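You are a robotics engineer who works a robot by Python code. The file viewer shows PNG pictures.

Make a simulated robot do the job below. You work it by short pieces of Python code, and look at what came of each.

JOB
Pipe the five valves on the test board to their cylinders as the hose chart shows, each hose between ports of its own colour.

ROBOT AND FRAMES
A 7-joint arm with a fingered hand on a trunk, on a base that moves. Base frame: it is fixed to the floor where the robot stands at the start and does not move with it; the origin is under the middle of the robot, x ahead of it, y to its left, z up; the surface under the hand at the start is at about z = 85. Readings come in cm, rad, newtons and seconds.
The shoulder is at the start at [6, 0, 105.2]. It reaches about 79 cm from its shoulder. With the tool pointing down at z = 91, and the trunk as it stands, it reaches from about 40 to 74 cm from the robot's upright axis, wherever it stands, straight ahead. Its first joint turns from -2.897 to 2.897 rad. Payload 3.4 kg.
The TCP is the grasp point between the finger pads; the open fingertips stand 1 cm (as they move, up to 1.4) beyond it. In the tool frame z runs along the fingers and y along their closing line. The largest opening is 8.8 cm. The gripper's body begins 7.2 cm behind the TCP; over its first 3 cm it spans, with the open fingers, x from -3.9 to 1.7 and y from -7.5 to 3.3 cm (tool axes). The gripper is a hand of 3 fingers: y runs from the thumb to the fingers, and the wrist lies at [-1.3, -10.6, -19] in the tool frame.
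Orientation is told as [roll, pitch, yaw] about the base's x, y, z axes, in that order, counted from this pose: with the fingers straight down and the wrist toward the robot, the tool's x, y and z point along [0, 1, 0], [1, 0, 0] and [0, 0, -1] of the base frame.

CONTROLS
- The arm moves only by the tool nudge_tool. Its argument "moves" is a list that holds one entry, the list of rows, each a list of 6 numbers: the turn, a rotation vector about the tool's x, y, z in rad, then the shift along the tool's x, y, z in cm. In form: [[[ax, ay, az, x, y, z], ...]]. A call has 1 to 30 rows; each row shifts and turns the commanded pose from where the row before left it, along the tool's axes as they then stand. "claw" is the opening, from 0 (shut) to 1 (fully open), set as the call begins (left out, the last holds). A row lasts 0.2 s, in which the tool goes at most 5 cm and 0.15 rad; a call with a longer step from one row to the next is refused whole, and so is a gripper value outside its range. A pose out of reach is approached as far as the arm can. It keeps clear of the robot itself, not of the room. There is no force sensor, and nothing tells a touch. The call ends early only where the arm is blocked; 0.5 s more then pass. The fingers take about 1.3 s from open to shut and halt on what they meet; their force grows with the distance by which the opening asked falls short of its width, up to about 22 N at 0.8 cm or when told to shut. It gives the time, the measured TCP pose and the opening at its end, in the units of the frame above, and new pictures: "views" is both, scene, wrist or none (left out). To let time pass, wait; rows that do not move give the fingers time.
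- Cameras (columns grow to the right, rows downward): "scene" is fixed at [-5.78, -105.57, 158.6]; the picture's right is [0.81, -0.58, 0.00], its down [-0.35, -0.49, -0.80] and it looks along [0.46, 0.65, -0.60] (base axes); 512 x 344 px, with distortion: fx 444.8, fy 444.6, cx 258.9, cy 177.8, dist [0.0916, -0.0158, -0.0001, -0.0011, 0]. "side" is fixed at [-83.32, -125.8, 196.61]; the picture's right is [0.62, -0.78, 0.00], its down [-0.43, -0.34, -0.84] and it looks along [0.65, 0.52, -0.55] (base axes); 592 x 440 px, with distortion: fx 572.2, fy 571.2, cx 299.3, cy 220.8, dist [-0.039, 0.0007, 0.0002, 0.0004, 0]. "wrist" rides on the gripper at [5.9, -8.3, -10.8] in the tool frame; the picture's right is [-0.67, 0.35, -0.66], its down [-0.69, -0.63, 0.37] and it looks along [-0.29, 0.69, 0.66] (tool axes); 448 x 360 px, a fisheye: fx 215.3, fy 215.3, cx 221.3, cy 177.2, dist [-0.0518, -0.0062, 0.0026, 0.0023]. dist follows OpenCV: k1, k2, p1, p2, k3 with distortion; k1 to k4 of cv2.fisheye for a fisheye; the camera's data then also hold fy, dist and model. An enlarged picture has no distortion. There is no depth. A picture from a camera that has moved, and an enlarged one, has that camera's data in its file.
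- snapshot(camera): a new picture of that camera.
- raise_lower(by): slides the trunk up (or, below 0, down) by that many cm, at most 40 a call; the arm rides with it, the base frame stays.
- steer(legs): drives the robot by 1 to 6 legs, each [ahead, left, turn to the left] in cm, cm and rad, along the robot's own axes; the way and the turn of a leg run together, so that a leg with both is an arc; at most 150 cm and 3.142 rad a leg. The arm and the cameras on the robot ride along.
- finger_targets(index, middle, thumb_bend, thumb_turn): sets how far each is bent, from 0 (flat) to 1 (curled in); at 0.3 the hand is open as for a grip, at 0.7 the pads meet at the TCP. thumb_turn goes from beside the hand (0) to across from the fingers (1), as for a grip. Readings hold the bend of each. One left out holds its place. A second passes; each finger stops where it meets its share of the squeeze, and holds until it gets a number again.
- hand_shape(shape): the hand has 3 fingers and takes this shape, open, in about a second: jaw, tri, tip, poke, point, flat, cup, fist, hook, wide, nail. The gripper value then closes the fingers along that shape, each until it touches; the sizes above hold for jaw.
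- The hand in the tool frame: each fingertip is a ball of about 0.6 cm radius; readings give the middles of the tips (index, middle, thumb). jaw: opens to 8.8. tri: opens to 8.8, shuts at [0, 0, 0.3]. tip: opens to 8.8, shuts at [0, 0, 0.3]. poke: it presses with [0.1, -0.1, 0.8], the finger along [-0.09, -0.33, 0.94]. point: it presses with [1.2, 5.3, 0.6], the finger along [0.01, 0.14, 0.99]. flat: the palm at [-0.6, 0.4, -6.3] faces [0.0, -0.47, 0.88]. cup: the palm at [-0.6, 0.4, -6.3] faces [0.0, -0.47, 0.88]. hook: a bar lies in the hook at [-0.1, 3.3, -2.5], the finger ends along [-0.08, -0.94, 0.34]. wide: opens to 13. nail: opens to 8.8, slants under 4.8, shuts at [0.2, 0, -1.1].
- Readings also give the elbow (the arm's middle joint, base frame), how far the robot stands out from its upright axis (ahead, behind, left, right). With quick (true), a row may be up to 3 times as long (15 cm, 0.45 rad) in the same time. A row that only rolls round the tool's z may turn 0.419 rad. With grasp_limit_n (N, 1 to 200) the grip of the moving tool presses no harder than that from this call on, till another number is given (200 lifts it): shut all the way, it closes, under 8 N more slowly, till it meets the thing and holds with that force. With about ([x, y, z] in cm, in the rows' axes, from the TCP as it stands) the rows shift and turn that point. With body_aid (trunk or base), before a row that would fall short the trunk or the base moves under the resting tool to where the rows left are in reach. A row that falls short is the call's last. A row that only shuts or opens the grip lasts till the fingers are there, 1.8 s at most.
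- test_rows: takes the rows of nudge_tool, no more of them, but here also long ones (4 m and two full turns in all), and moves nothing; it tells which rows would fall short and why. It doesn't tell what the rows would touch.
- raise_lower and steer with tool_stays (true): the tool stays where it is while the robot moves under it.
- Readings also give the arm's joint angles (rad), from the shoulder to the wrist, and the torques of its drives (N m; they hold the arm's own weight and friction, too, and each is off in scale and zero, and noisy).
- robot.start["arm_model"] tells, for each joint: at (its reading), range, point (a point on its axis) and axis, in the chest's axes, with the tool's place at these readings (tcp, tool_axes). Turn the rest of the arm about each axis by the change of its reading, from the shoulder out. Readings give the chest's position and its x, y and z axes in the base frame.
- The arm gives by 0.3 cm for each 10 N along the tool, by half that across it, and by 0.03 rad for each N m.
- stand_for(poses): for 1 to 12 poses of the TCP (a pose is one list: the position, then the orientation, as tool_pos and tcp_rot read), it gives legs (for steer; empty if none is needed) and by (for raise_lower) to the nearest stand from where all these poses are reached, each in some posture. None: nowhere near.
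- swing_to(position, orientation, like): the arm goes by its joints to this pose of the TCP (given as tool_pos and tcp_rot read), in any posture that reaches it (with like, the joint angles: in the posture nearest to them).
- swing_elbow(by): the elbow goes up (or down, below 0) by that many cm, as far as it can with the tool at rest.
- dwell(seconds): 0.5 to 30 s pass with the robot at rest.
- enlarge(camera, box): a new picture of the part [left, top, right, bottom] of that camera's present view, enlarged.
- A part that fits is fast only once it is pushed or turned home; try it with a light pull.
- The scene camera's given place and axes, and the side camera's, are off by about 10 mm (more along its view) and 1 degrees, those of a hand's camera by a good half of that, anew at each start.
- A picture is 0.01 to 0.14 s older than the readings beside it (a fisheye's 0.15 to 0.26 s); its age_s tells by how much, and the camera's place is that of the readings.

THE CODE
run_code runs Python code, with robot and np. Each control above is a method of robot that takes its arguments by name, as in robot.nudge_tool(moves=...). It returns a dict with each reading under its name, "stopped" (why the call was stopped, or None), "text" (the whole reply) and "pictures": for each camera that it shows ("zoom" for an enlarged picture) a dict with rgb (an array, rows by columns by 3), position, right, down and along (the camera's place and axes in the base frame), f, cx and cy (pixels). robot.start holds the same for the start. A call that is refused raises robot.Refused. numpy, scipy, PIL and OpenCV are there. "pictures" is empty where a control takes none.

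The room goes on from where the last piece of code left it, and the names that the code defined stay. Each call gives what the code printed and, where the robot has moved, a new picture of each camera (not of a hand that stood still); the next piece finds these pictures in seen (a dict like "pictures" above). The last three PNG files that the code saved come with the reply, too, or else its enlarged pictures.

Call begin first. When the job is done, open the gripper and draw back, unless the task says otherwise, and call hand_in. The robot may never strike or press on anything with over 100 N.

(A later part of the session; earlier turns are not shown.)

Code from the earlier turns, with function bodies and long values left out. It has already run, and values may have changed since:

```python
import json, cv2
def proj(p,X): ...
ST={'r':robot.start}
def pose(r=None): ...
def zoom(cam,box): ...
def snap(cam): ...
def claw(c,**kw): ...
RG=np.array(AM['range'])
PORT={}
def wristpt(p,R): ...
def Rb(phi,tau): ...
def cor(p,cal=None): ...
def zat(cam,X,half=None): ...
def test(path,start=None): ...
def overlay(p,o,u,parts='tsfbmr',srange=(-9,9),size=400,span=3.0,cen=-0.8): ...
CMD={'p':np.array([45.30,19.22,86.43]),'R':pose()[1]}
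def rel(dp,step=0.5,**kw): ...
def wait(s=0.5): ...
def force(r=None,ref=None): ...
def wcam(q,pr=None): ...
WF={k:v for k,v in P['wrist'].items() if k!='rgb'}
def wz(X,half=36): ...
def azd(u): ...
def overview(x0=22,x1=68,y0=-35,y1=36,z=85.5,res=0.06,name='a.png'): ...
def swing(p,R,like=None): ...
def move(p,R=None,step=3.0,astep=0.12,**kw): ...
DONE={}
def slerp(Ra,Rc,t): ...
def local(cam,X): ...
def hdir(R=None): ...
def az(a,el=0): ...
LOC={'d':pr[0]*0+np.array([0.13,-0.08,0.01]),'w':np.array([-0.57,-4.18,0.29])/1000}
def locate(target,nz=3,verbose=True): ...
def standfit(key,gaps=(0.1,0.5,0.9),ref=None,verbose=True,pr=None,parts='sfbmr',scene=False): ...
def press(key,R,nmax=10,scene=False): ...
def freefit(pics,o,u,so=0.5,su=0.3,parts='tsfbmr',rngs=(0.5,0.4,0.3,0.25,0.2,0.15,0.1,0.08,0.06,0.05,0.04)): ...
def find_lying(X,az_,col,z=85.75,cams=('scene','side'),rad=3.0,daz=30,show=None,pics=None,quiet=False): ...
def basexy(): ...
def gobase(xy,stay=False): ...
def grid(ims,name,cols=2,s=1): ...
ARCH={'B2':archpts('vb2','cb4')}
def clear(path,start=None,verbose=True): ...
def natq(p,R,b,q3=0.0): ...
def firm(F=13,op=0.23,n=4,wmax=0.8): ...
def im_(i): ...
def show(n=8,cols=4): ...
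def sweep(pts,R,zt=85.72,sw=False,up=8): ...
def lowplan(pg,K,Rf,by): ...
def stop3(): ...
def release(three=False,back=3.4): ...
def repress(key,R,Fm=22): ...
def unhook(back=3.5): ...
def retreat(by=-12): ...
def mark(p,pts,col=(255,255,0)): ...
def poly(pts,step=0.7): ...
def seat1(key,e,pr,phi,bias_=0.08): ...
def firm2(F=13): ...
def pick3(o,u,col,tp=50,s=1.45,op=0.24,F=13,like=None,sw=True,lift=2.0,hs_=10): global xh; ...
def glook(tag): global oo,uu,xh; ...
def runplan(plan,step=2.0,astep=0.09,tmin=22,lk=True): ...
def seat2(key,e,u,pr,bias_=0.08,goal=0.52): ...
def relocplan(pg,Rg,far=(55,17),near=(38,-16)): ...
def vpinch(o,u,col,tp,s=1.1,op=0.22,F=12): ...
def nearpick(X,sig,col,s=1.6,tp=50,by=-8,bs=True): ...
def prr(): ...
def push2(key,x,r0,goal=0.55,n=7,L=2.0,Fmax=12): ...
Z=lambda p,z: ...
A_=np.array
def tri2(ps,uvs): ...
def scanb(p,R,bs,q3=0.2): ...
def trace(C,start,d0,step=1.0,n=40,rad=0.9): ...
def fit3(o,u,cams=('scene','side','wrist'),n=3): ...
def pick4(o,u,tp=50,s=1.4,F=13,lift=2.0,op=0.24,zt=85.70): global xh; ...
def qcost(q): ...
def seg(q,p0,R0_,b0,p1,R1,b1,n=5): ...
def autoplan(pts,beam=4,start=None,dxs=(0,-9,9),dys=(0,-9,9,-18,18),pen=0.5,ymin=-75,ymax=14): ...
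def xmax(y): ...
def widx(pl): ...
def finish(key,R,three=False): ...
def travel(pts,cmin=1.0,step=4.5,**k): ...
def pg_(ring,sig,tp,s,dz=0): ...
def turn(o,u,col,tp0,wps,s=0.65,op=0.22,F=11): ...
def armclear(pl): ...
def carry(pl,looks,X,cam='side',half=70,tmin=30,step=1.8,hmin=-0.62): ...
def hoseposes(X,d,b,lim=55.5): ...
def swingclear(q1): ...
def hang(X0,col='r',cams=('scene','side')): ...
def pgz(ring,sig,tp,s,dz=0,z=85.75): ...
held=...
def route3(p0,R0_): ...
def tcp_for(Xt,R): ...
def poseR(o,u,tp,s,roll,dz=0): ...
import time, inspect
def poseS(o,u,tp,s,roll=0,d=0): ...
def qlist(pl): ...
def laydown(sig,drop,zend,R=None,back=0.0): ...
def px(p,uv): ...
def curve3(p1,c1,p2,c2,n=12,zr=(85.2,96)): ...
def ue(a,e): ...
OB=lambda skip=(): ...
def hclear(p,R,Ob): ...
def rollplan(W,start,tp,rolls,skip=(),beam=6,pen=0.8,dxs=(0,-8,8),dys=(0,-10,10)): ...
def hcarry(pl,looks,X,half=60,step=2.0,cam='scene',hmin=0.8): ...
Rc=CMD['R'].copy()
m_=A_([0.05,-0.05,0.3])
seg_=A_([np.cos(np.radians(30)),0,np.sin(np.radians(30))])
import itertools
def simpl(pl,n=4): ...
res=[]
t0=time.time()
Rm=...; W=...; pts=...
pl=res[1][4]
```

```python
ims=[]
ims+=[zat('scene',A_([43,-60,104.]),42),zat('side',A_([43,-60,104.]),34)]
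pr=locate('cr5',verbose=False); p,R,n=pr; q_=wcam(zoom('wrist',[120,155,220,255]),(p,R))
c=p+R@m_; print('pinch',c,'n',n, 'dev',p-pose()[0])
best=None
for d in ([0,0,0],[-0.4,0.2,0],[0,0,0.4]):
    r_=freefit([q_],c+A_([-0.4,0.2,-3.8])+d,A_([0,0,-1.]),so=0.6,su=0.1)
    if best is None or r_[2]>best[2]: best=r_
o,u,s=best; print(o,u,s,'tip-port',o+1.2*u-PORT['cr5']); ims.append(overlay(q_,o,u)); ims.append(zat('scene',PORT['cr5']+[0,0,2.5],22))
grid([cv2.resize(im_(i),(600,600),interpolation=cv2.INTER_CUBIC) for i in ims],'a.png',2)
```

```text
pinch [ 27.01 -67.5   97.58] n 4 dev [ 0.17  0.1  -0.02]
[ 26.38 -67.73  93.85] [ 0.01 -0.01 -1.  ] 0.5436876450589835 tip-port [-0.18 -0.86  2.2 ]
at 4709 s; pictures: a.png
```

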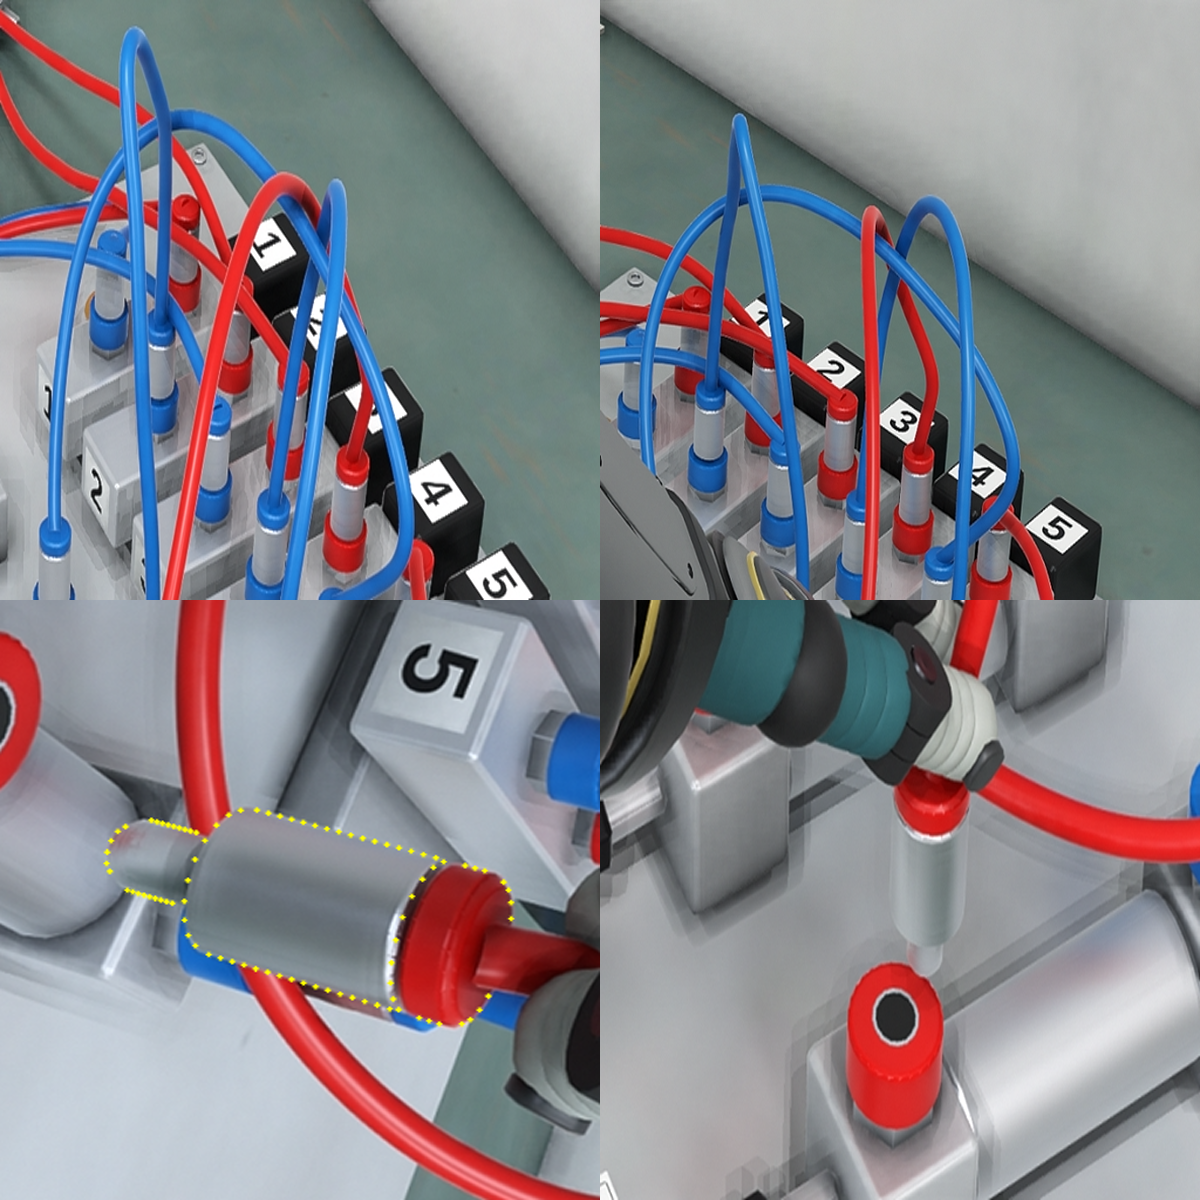

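```python
ims=[]
HG={'o':R.T@(o-p)}
def hfit(key,tag='',cams=('scene',),su=0.06,o0=None):
    "plug hanging from the pinched hose: tip relative to the port"
    pr=locate(key,verbose=False); p,R,n=pr; o0=p+R@HG['o'] if o0 is None else o0
    c=proj(wcam(WF,(p,R)),o0+[0,0,0.5]); c=np.clip(c,42,[406,318]); ps=[wcam(zoom('wrist',list(np.r_[c-42,c+42])),(p,R))]
    ow,uw,sw=freefit(ps,o0,A_([0,0,-1.]),so=0.4,su=su); o,u,s=ow,uw,sw; ms=[]
    for cam in cams:
        z,m=local(cam,PORT[key]+[0,0,1.8]); ms.append(m)
        if m: ps.append(z)
    if len(ps)>1: o,u,s=freefit(ps,ow,uw,so=0.4,su=su)
    for z in ps: im=overlay(z,o,u,size=400,cen=-0.3,span=2.8); cv2.putText(im,tag,(5,20),0,0.6,(0,255,255),2); ims.append(im)
    HG['o']=R.T@(o-p); e=o+1.2*u-PORT[key]
    print(' ',tag,'wrist',(ow+1.2*uw-PORT[key]).round(2),'sc %.2f'%sw,'both',e.round(2),'axis',u.round(2),'sc %.2f'%s,'n',n,ms,'pinch-ring',(p+R@m_-(o-2.6*u)).round(2),'held %.2f'%held()); return e,u,pr
e,u,pr=hfit('cr5','a')
rel(A_([0,0,0.7])-e,step=0.4); wait(1.0)
e,u,pr=hfit('cr5','b'); print(ST['r']['joint angles']); show()
```

```text
a wrist [-0.18 -0.86  2.18] sc 0.57 both [-0.06 -0.85  2.1 ] axis [-0.02 -0.   -1.  ] sc 0.39 n 4 [1] pinch-ring [0.41 0.22 1.22] held 1.44
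  b wrist [-0.1  -0.03  0.75] sc 0.51 both [-0.03 -0.02  0.7 ] axis [ 0.01 -0.01 -1.  ] sc 0.42 n 4 [1] pinch-ring [0.53 0.21 1.18] held 1.44
[0.614, 0.428, 0.332, 2.098, 1.984, 0.422, 2.765]
at 4712 s; pictures: scene, wrist, side, a.png
```

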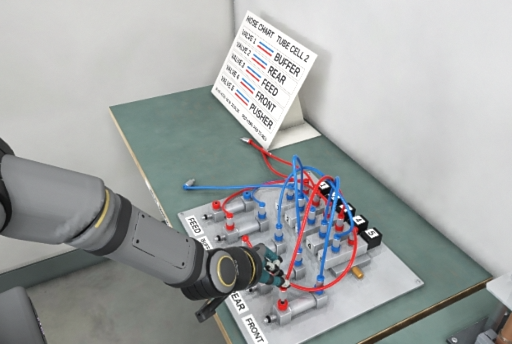

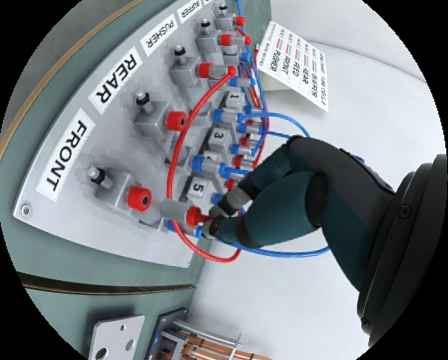

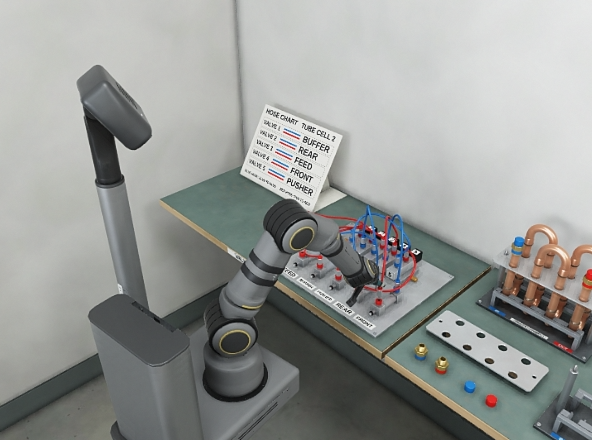

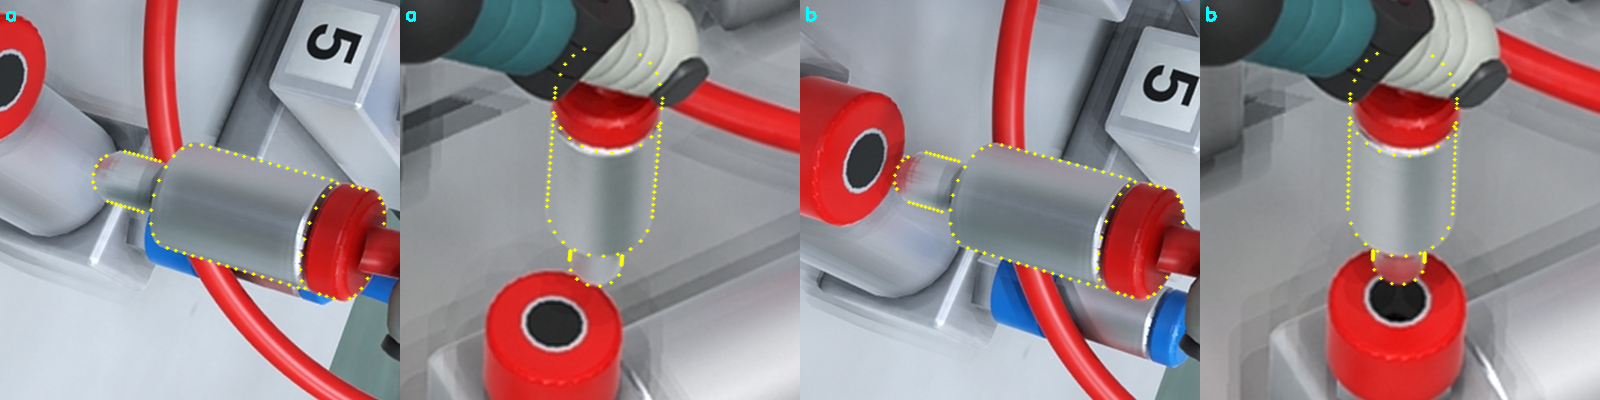

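```python
ims=[]
c0=CMD['p']-e; r0=move(c0+[0,0,0.25],step=0.2)
for z in (-0.1,-0.4,-0.7):
    r=move(c0+[0,0,z],step=0.1); wait(); F=force(r,r0)
    x,im=standfit('cr5',[1.2+z],scene=False); ims.append(im); print(z,F.round(1),held())
    if x[0]>1.2+z+0.2: break
ims.append(zat('scene',PORT['cr5']+[0,0,2],12)); show()
```

```text
cr5 gap 1.18 lean(deg) x -1.9 y 0.4 off [-0.03  0.06] score 0.53 n 2
-0.1 [-0.  -0.2  0. ] 1.44
  cr5 gap 1.01 lean(deg) x -2.3 y -0.6 off [-0.02  0.02] score 0.54 n 2
-0.4 [-0.5 -0.2  2. ] 1.44
at 4716 s; pictures: scene, wrist, side, a.png
```

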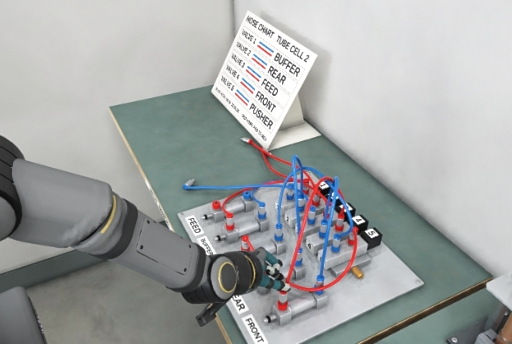

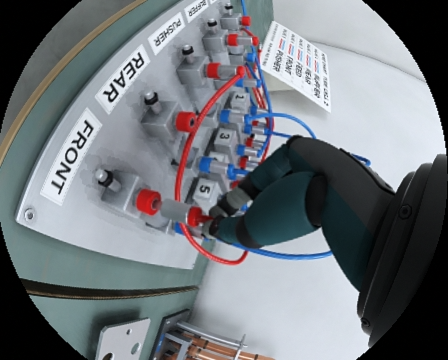

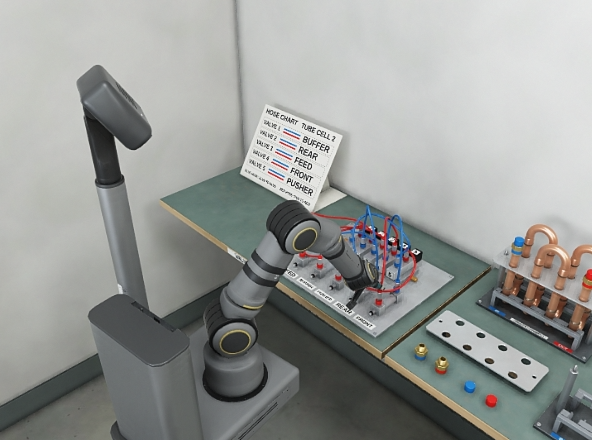

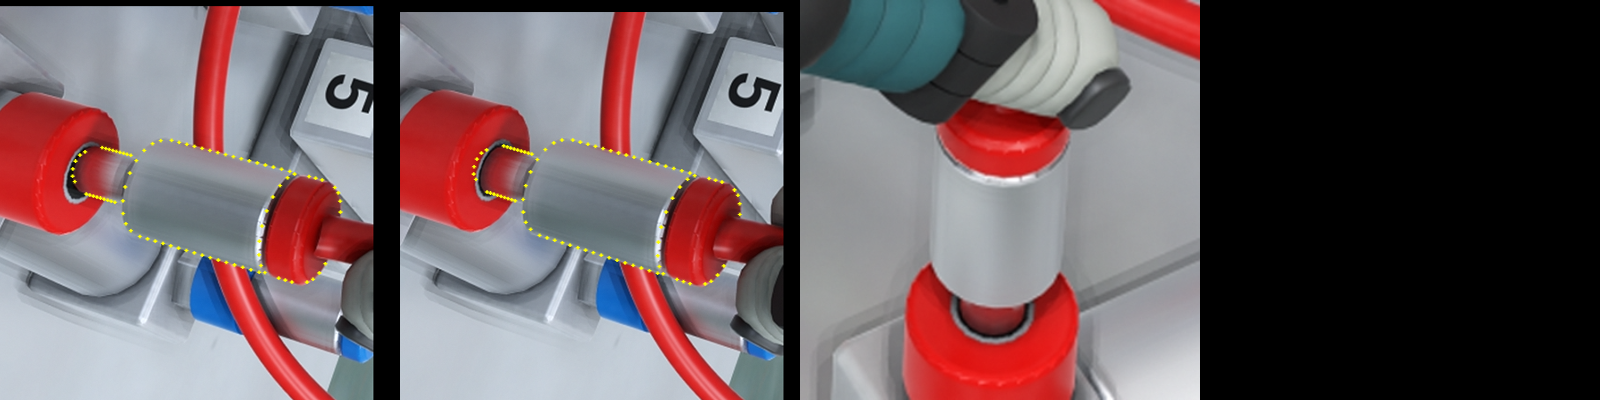

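```python
ims=[]
def hpush(key,x,r0,goal=0.55,n=6,Fmax=13,dz=0.15):
    for i in range(n):
        c=-np.clip(x[1:3]*3.6*0.6,-0.12,0.12); r=rel(np.r_[c,-dz],step=0.08); wait(); F=force(r,r0)
        x,im=standfit(key,[x[0]-0.08],scene=False); ims.append(im); p,R=pose()
        top=PORT[key]+[x[3]+3.8*x[1],x[4]+3.8*x[2],x[0]+2.6]; print('   F',F.round(1),'held %.2f'%held(),'pinch-ring',(p+LOC['d']+R@m_-top).round(2))
        if x[0]<goal or held()<1.05 or F[2]>Fmax or standfit.s<0.25 or np.abs(x[1:3]).max()>0.15: break
    return x,F
x,F=hpush('cr5',x,r0,n=4); show()
```

```text
cr5 gap 0.96 lean(deg) x -2.1 y 1.4 off [-0.04 -0.01] score 0.56 n 2
   F [-0.8  0.1  3.2] held 1.44 pinch-ring [0.77 0.28 1.04]
  cr5 gap 0.94 lean(deg) x 0.9 y 0.5 off [-0.09 -0.02] score 0.57 n 1
   F [-1.   0.   4.1] held 1.42 pinch-ring [0.74 0.33 1.06]
  cr5 gap 0.86 lean(deg) x -1.8 y -0.1 off [-0.03 -0.02] score 0.53 n 2
   F [-0.3 -0.2  4.9] held 1.42 pinch-ring [0.8  0.37 0.9 ]
  cr5 gap 0.72 lean(deg) x -0.1 y -0.5 off [-0.08 -0.03] score 0.60 n 1
   F [-0.5 -0.4  5.6] held 1.42 pinch-ring [0.56 0.44 1.01]
at 4722 s; pictures: scene, wrist, side, a.png
```

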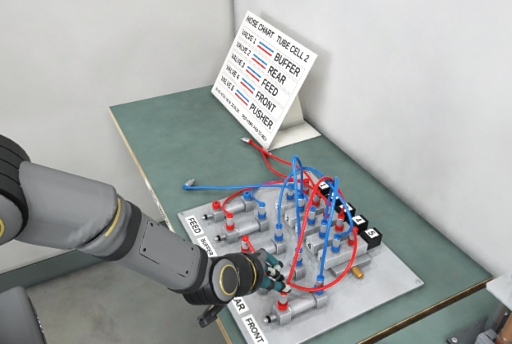

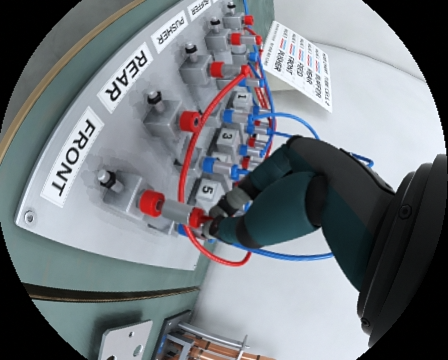

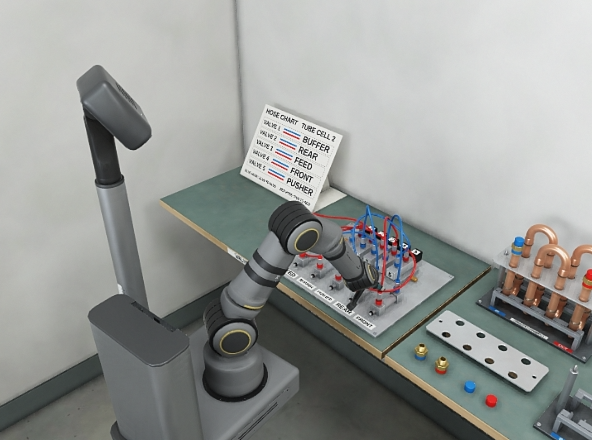

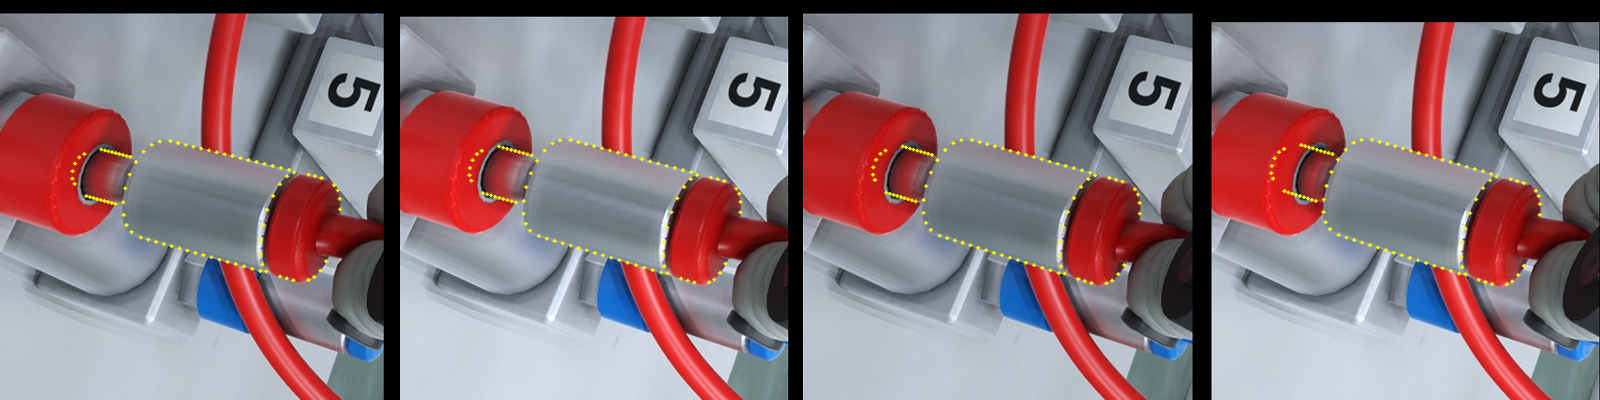

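```python
ims=[]
x,F=hpush('cr5',x,r0,n=6,goal=0.05,Fmax=16,dz=0.17); show()
```

```text
cr5 gap 0.74 lean(deg) x 0.3 y -0.5 off [-0.08 -0.04] score 0.57 n 1
   F [-0.7 -0.2  5.5] held 1.42 pinch-ring [0.78 0.33 0.92]
  cr5 gap 0.68 lean(deg) x -1.2 y 0.2 off [-0.11 -0.05] score 0.57 n 1
   F [ 0.1 -0.3  5.8] held 1.42 pinch-ring [0.77 0.39 0.71]
  cr5 gap 0.63 lean(deg) x -1.8 y 0.5 off [-0.04 -0.01] score 0.56 n 2
   F [ 0.6 -0.5  6.1] held 1.29 pinch-ring [1.   0.3  0.62]
  cr5 gap 0.59 lean(deg) x 0.1 y -0.8 off [-0.04 -0.02] score 0.56 n 2
   F [ 1.8 -1.1  7. ] held 1.29 pinch-ring [0.96 0.22 0.43]
  cr5 gap 0.56 lean(deg) x 0.3 y -0.3 off [-0.02 -0.01] score 0.56 n 2
   F [ 2.7 -2.   7.6] held 1.22 pinch-ring [1.01 0.2  0.45]
  cr5 gap 0.56 lean(deg) x 0.4 y 0.5 off [-0.06 -0.01] score 0.61 n 1
   F [ 3.2 -2.4  8.9] held 1.11 pinch-ring [0.9  0.23 0.27]
at 4730 s; pictures: scene, wrist, side, a.png
```

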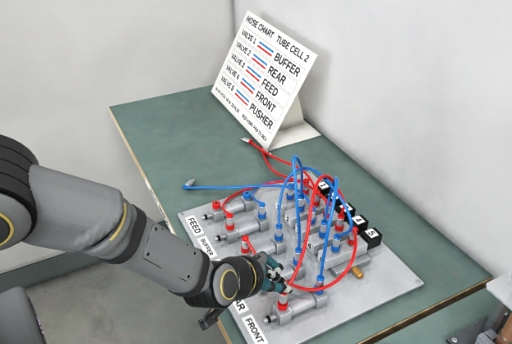

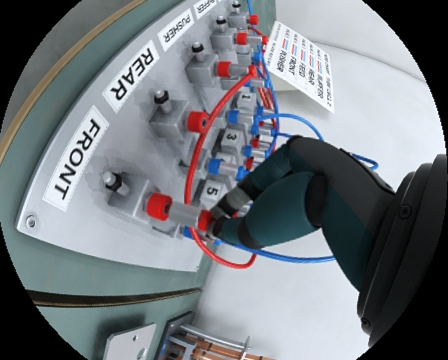

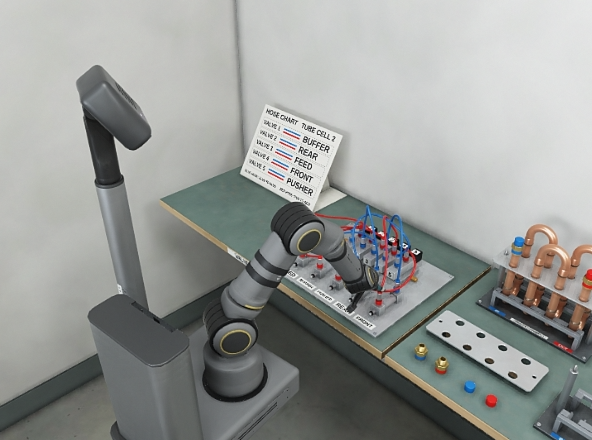

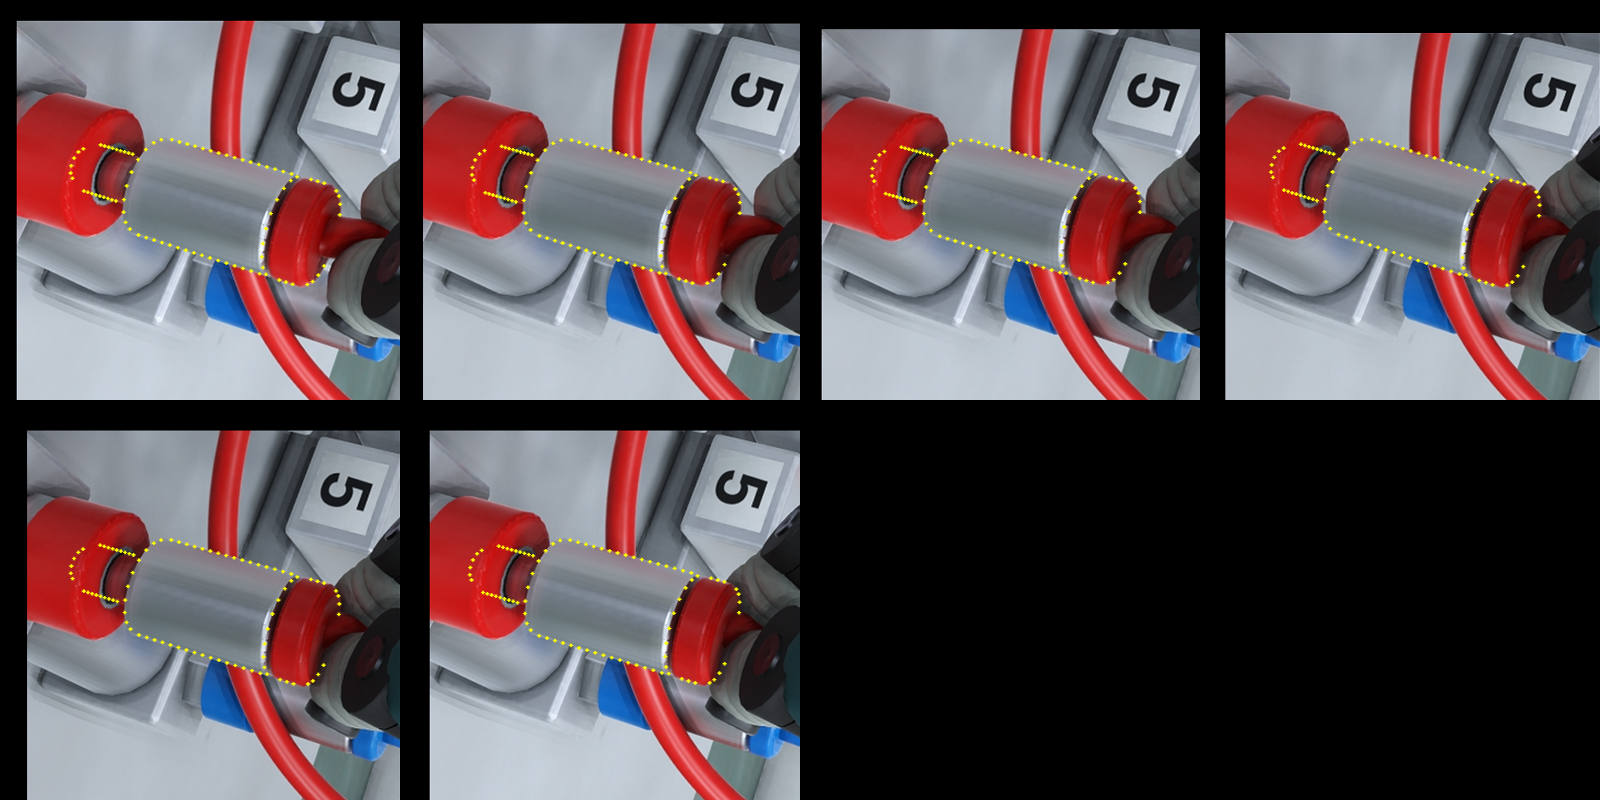

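```python
ims=[]
def hrelease():
    rel([0,0,0.45],step=0.2); claw(0.2); rel([0,0,0.7],step=0.4); h=hdir(); move(CMD['p']-3.6*h+[0,0,0.3],step=0.8); move(CMD['p']-0.6*h+[0,0,1.2],step=1.2); claw(0.23); wait()
hrelease(); x,im=standfit('cr5',[0.55],scene=False); ims.append(im); ims.append(zat('scene',PORT['cr5']+[0,0,3],24)); print(ST['r']['joint angles'])
Rp_=Rb(-32,50); print(test([(PORT['cr5']+[-1,0.5,4.5],Rp_),(PORT['cr5']+[0,0,3.0],Rp_)])); qlist([(PORT['cr5']+[-1,0.5,4.5],Rp_),(PORT['cr5']+[0,0,3.0],Rp_)]); show()
```

```text
cr5 gap 0.53 lean(deg) x 0.3 y 0.8 off [-0.06  0.04] score 0.54 n 2
[0.581, 0.325, 0.319, 2.258, 2.149, 0.464, 2.635]
every row is in reach
fingertips at the last pose, as now bent (base frame): [[27.7, -65.7, 93.3], [24.8, -66.2, 97.0], [25.9, -68.4, 93.4]]
[-28. -58.] [ 26. -66.  95.] [0.63 0.43 0.34 2.12 1.9  0.42 2.86] 0.0 1.7
[-28. -58.] [ 27. -67.  93.] [0.62 0.51 0.33 2.07 1.94 0.42 2.81] 0.0 1.6
at 4736 s; pictures: scene, wrist, side, a.png
```

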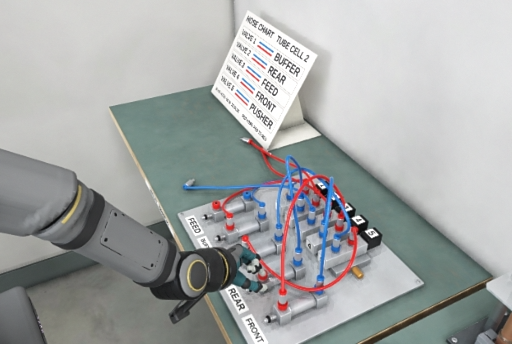

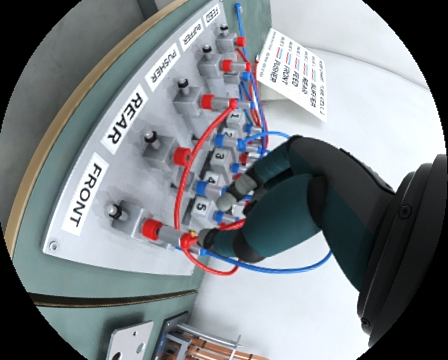

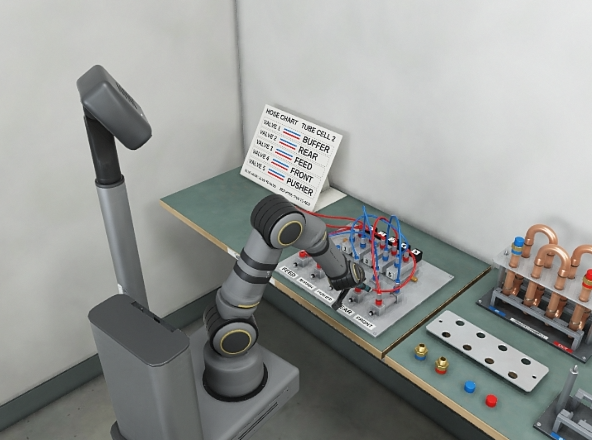

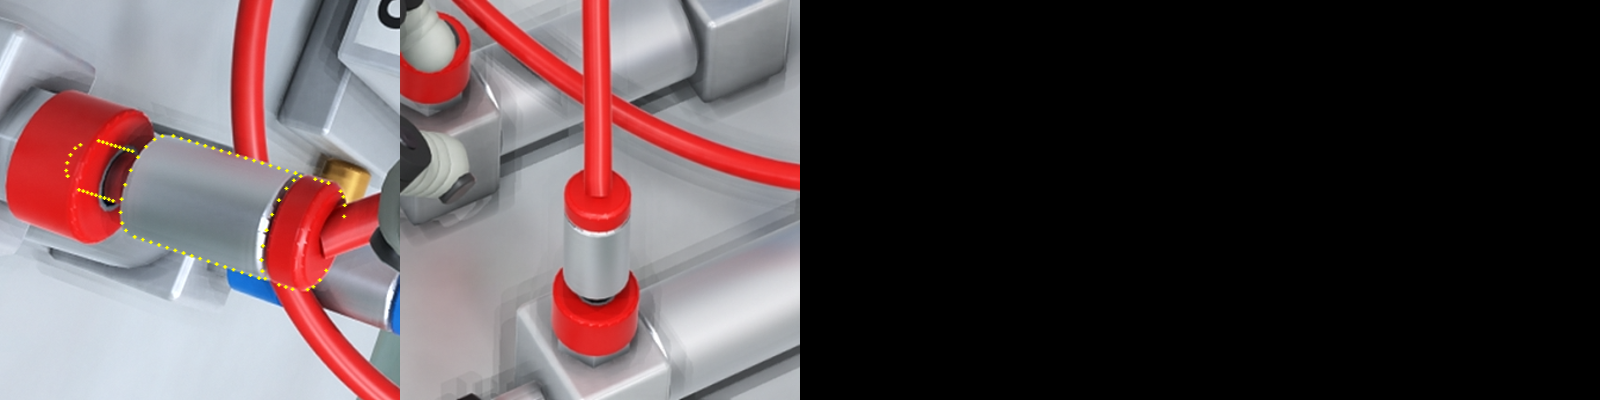

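```python
ims=[]
x=press('cr5',Rb(-32,50)); unhook(); wait(); x,im=standfit('cr5',[0.0],scene=False); ims.append(im); print(x); ims.append(zat('scene',PORT['cr5']+[0,0,2],16)); show()
```

```text
cr5 gap 0.51 lean(deg) x 1.3 y 0.8 off [-0.04  0.04] score 0.48 n 2
  press 0 over 0.52 F [ 6.  1. 10.] gap 0.38 lean -0.7 -3.2 [0.11, 0.76, 0.31]
  press 1 over 0.39 F [6. 0. 7.] gap -0.00 lean 2.6 -2.3 [0.11, 0.76, 0.31]
  press 2 over 0.59 F [11.  1.  8.] gap -0.05 lean -0.1 -0.6 [0.11, 0.76, 0.31]
  cr5 gap -0.05 lean(deg) x 0.4 y 0.4 off [-0.01 -0.01] score 0.51 n 2
  cr5 gap -0.03 lean(deg) x 0.6 y -0.8 off [-0.03  0.01] score 0.52 n 2
[-0.03  0.01 -0.01 -0.03  0.01]
at 4754 s; pictures: scene, wrist, side, a.png
```

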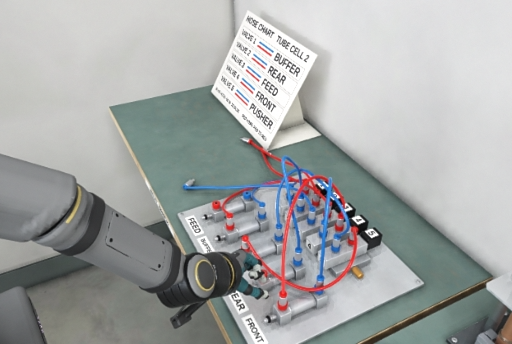

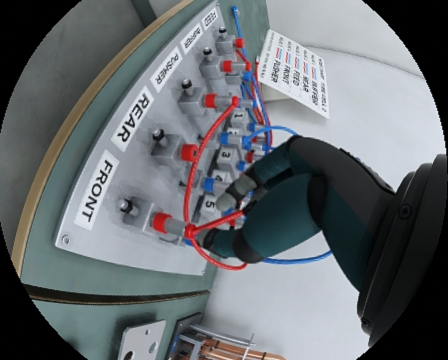

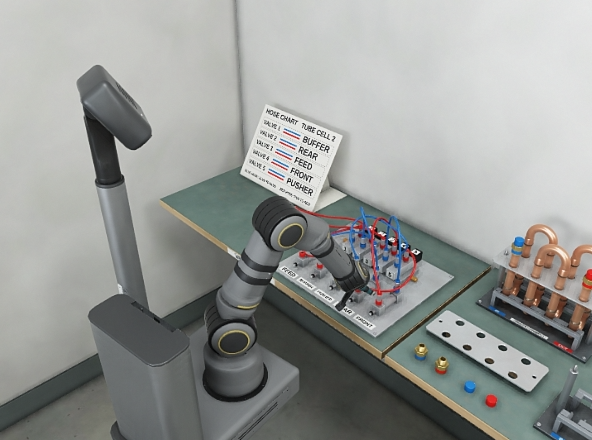

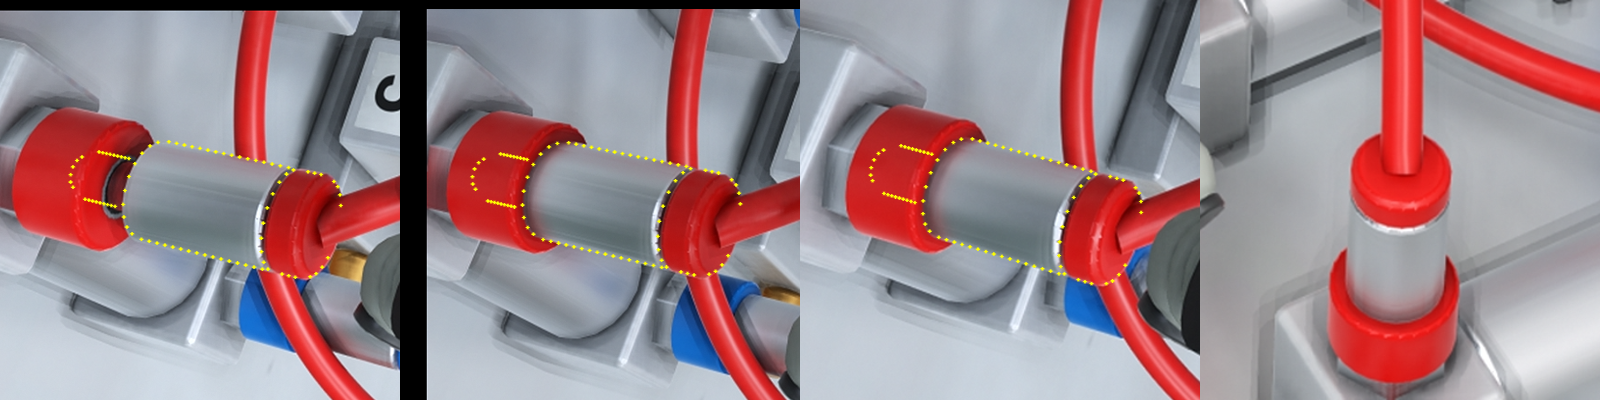

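```python
DONE['cr5']=-0.03; DONE['cb5']=1
rel([-5,2,5],step=3); rel([0,0,9],step=4); wait(); vF=cor(snap('wrist')); vF2=wz(A_([40,-58,100.]),90)
gobase((-34,-58)); wait()
overview(x0=22,x1=70,y0=-62,y1=-4,z=85.6,res=0.05)
```

```text
base [-34.13, -58.18, -0.012] None
at 4759 s; pictures: scene, wrist, side, a.png
```

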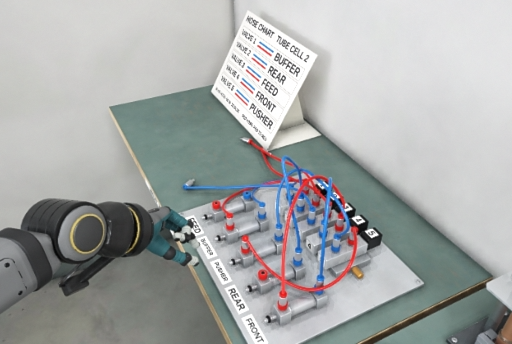

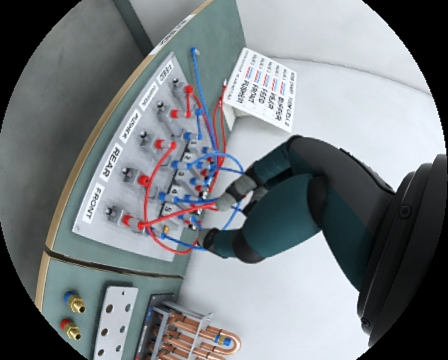

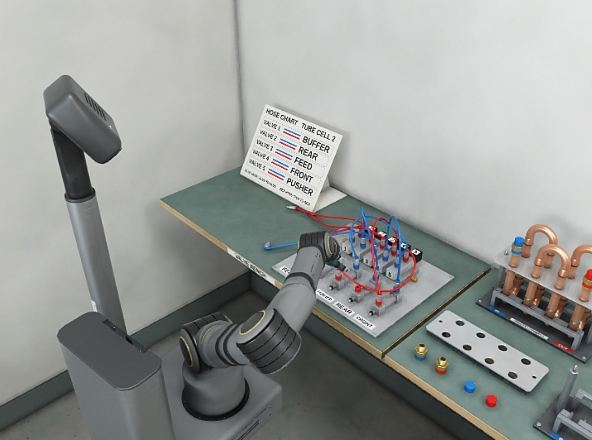

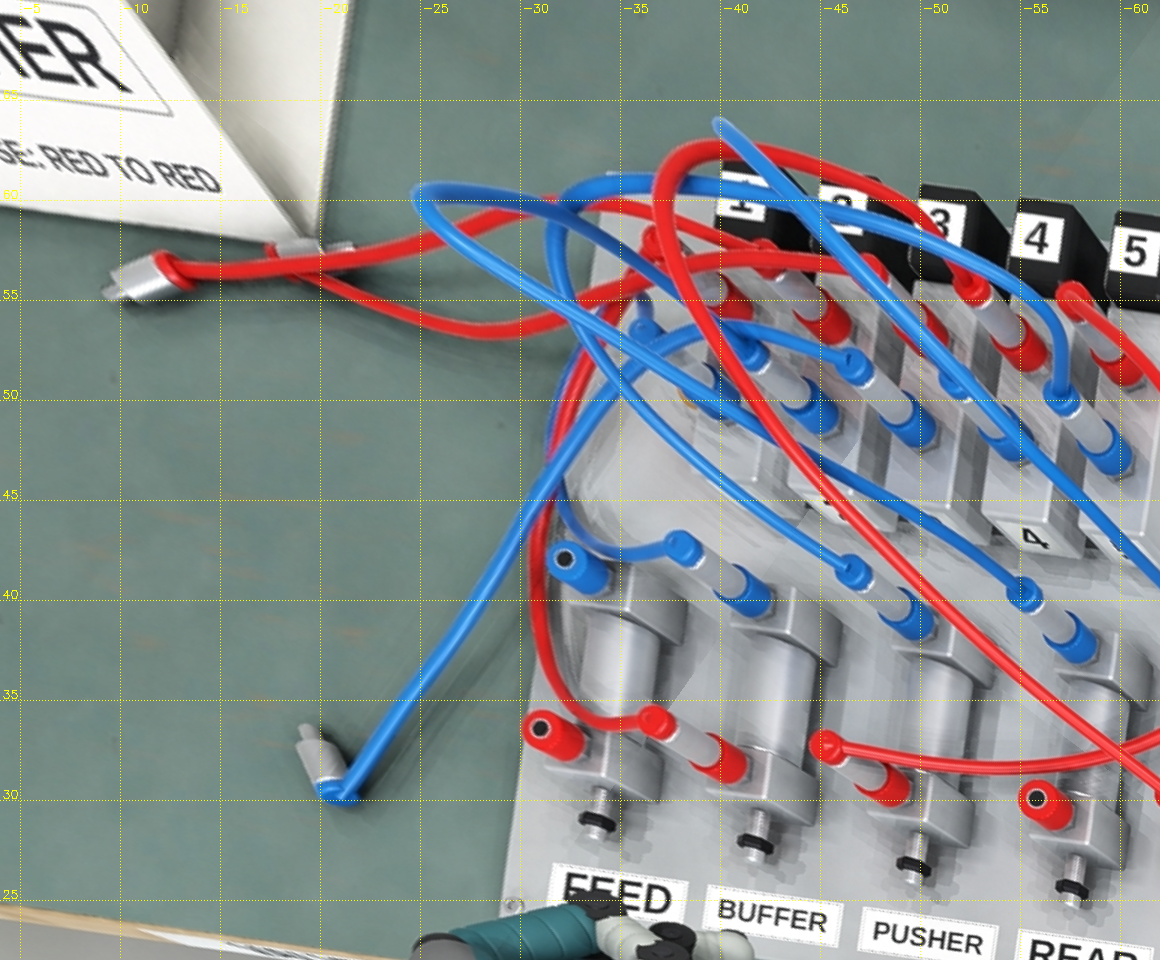

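```python
ims=[]
ARCH['R1']=poly([[26.6,-66.9,93.2],[31.6,-61,99],[36.7,-57.5,103],[41,-55.6,105.3],[44.3,-56.3,105.3],[48,-57,102],[49.3,-58,97],[48.3,-58.9,94.5]])
ARCH['B2']=poly([[45.4,-49.2,94.5],[44.3,-48.5,101],[42,-49,106.5],[39.6,-50.3,108.5],[37,-52.5,106.5],[35.8,-56,101],[35.6,-60.3,93.2]])
ARCH['B5']=poly([[36.7,-52.5,93.2],[39.8,-48.4,99],[42.9,-48,102],[45.5,-50.6,102.7],[47.5,-56,102],[48,-62,99],[46,-64,96],[43.5,-62.8,94.5]])
o,u=find_lying(A_([55.8,-11,85.75]),110,'red',rad=1.5,daz=30,show=ims); rg=o-2.6*u; print(rg)
Xh=np.r_[rg[:2]+[0,-1.3],85.95]
for ro in (0,8,14):
    pg,Rg=poseS(Xh,ue(90,-6),32,0,ro); print(ro,wristpt(pg,Rg).round(1),round(hclear(pg,Rg,ARCH['chart']),2))
scanb(pg,Rg,[(-5,-30),(-7,-42),(-10,-30)],0.3); show()
```

```text
plug [ 54.41 -11.37  85.75] az 84.4 scores 0.0 0.10
[ 54.15 -13.96  85.75]
0 [ 43.6 -24.9 102.7] 1.76
8 [ 41.5 -25.1 101.1] 2.45
14 [ 40.1 -25.2  99.7] 2.99
(-5, -30) [[0.13, 0.9, 0.3, 1.79, -0.45, -0.46, 0.52], [0.13, 0.9, 0.3, 1.79, 2.69, 0.46, -2.62]]
(-7, -42) [[-0.17, 1.01, 0.3, 1.53, 0.08, -0.35, 0.17]]
(-10, -30) [[0.11, 1.01, 0.3, 1.53, -0.62, -0.33, 0.68], [0.11, 1.01, 0.3, 1.53, 2.52, 0.33, -2.46]]
at 4759 s; pictures: a.png
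```

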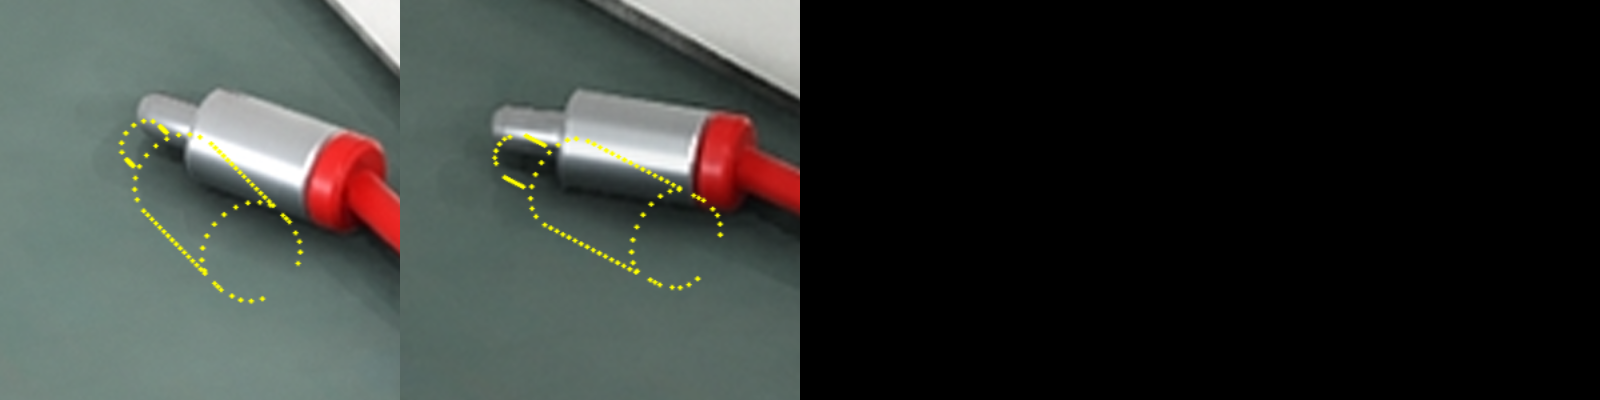

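```python
ims=[]
o,u=find_lying(A_([55.8,-11,85.75]),110,'r',rad=1.5,daz=30,show=ims); rg=o-2.6*u; print(rg)
Xh=np.r_[rg[:2]+[0,-1.3],85.95]
for ro in (0,8,14):
    pg,Rg=poseS(Xh,ue(90,-6),32,0,ro); print(ro,wristpt(pg,Rg).round(1),round(hclear(pg,Rg,ARCH['chart']),2))
Cc=ARCH['chart']; m=(np.abs(Cc[:,1]+15)<1.5)&(Cc[:,2]<92); print(Cc[m].round(1).tolist()); show()
```

```text
plug [ 55.43 -10.72  85.75] az 114.0 scores 5.7 0.38
[ 56.49 -13.1   85.75]
0 [ 45.9 -24.1 102.7] -0.11
8 [ 43.9 -24.2 101.1] 0.55
14 [ 42.5 -24.4  99.7] 1.1
[[59.3, -15.6, 84.6], [59.8, -15.7, 85.5], [60.3, -15.7, 86.3], [60.9, -15.8, 87.2], [61.4, -15.8, 88.0], [61.9, -15.9, 88.9], [62.4, -15.9, 89.8], [63.0, -15.9, 90.6], [63.5, -16.0, 91.5], [59.4, -14.2, 84.6], [60.0, -14.3, 85.5], [60.5, -14.3, 86.3], [61.0, -14.4, 87.2], [61.5, -14.4, 88.1], [62.1, -14.5, 88.9], [62.6, -14.5, 89.8], [63.1, -14.6, 90.6], [63.6, -14.6, 91.5]]
at 4759 s; pictures: a.png
```

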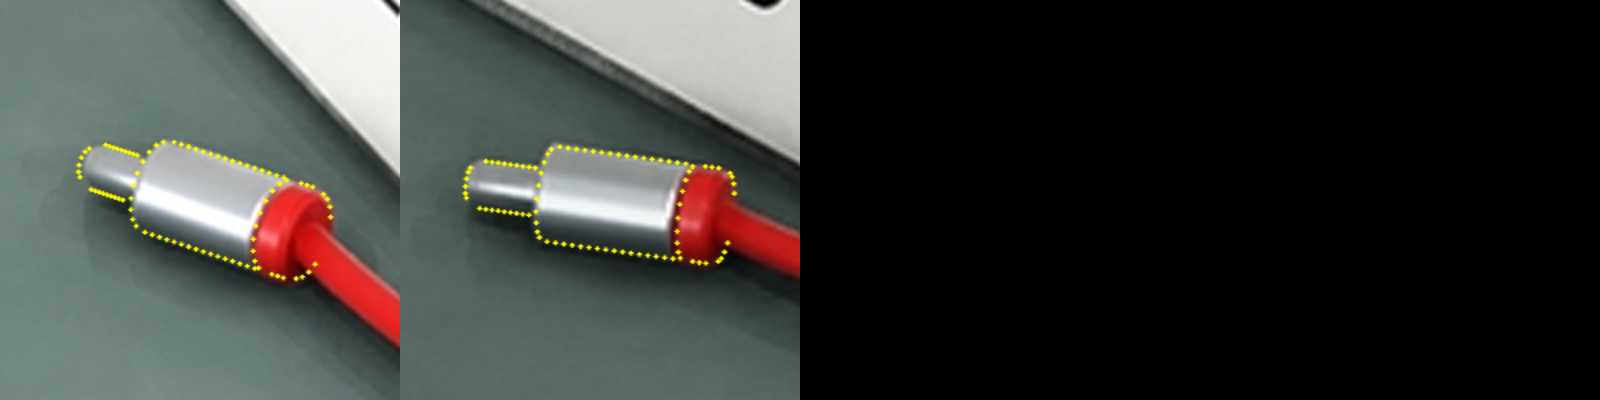

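```python
ims=[]
rel([0,0,6],step=4); gobase((-34,-32))
_,Rs=poseS(A_([0,0,0.]),az(80),20,0,0); pre=A_([28,-25,108.])
qs=natq(pre,Rs,basexy(),0.2); print([q.round(2).tolist() for q in qs]); print(ST['r']['joint angles'])
scanb(A_([57.5,-25.5,86]),Rs,[(-5.5,-32)],0.2)
```

```text
base [-34.13, -32.15, -0.009] None
[[0.11, 0.45, 0.2, 1.5, 0.13, 0.5, 0.22]]
[1.871, 0.99, 2.14, 2.169, 2.147, -0.74, 2.459]
(-5.5, -32) [[0.13, 0.91, 0.2, 1.53, 1.34, 0.06, -1.1], [0.13, 0.91, 0.2, 1.53, -1.81, -0.06, 2.05]]
at 4762 s; pictures: scene, wrist, side
```

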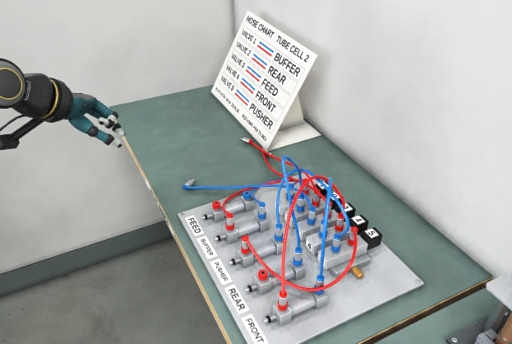

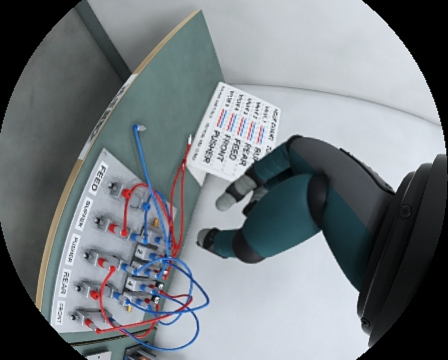

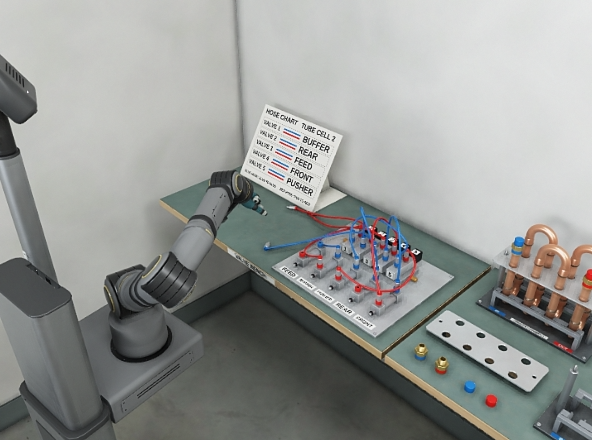

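```python
ims=[]
vG=wz(A_([42,-54,100.]),60); ims.append(mark(vG,np.vstack([ARCH[k][::3] for k in ('R1','B2','B5','B4')])))
_,Rs=poseS(A_([0,0,0.]),az(80),8,0,-5); qs=natq(pre,Rs,basexy(),0.2); q1=[q for q in qs if q[5]>0][0]; print(q1.round(2))
if swingclear(q1)>4:
    swing(pre,Rs,like=q1); claw(0.0,grasp_limit_n=8); gobase((-12,-32))
    pl=[(A_([54,-26,100.]),Rs),(None,(-8,-32)),(A_([58,-25.8,93.]),Rs)]; clear(pl); qlist(pl+[(A_([58,-25.8,86.]),Rs),(A_([46,-26.5,86.]),Rs)])
    runplan(pl,step=4,astep=0.14,lk=False); wait(); ims.append(snap('wrist')['rgb']); ims.append(zat('scene',A_([54,-24,88.]),40))
show()
```

```text
[ 0.03  0.53  0.2   1.3  -0.21  0.75  0.44]
swing clear (17.6, 'tips', 'B2') zmin 106
base [-11.62, -31.85, -0.014] None
clear [(0, 9.1, 'tips', 'R2'), (2, 3.6, 'tips', 'R2')]
[-12. -32.] [ 54. -26. 100.] [ 0.05  0.77  0.22  1.19 -0.28  0.63  0.45] 0.0 0.0
[ -8. -32.] [ 54. -26. 100.] [ 0.06  0.62  0.22  1.44 -0.28  0.54  0.49] 0.0 0.0
[ -8. -32.] [ 58. -26.  93.] [ 0.02  0.89  0.18  1.21 -0.31  0.49  0.5 ] 0.0 0.1
[ -8. -32.] [ 58. -26.  86.] [-0.01  1.04  0.14  1.19 -0.33  0.36  0.53] 0.0 0.7
[ -8. -32.] [ 46. -26.  86.] [-0.13  0.67 -0.05  1.89 -0.35  0.01  0.67] 0.0 5.8
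base [-8.13, -31.81, -0.015] None
at 4774 s; pictures: scene, wrist, side, a.png
```

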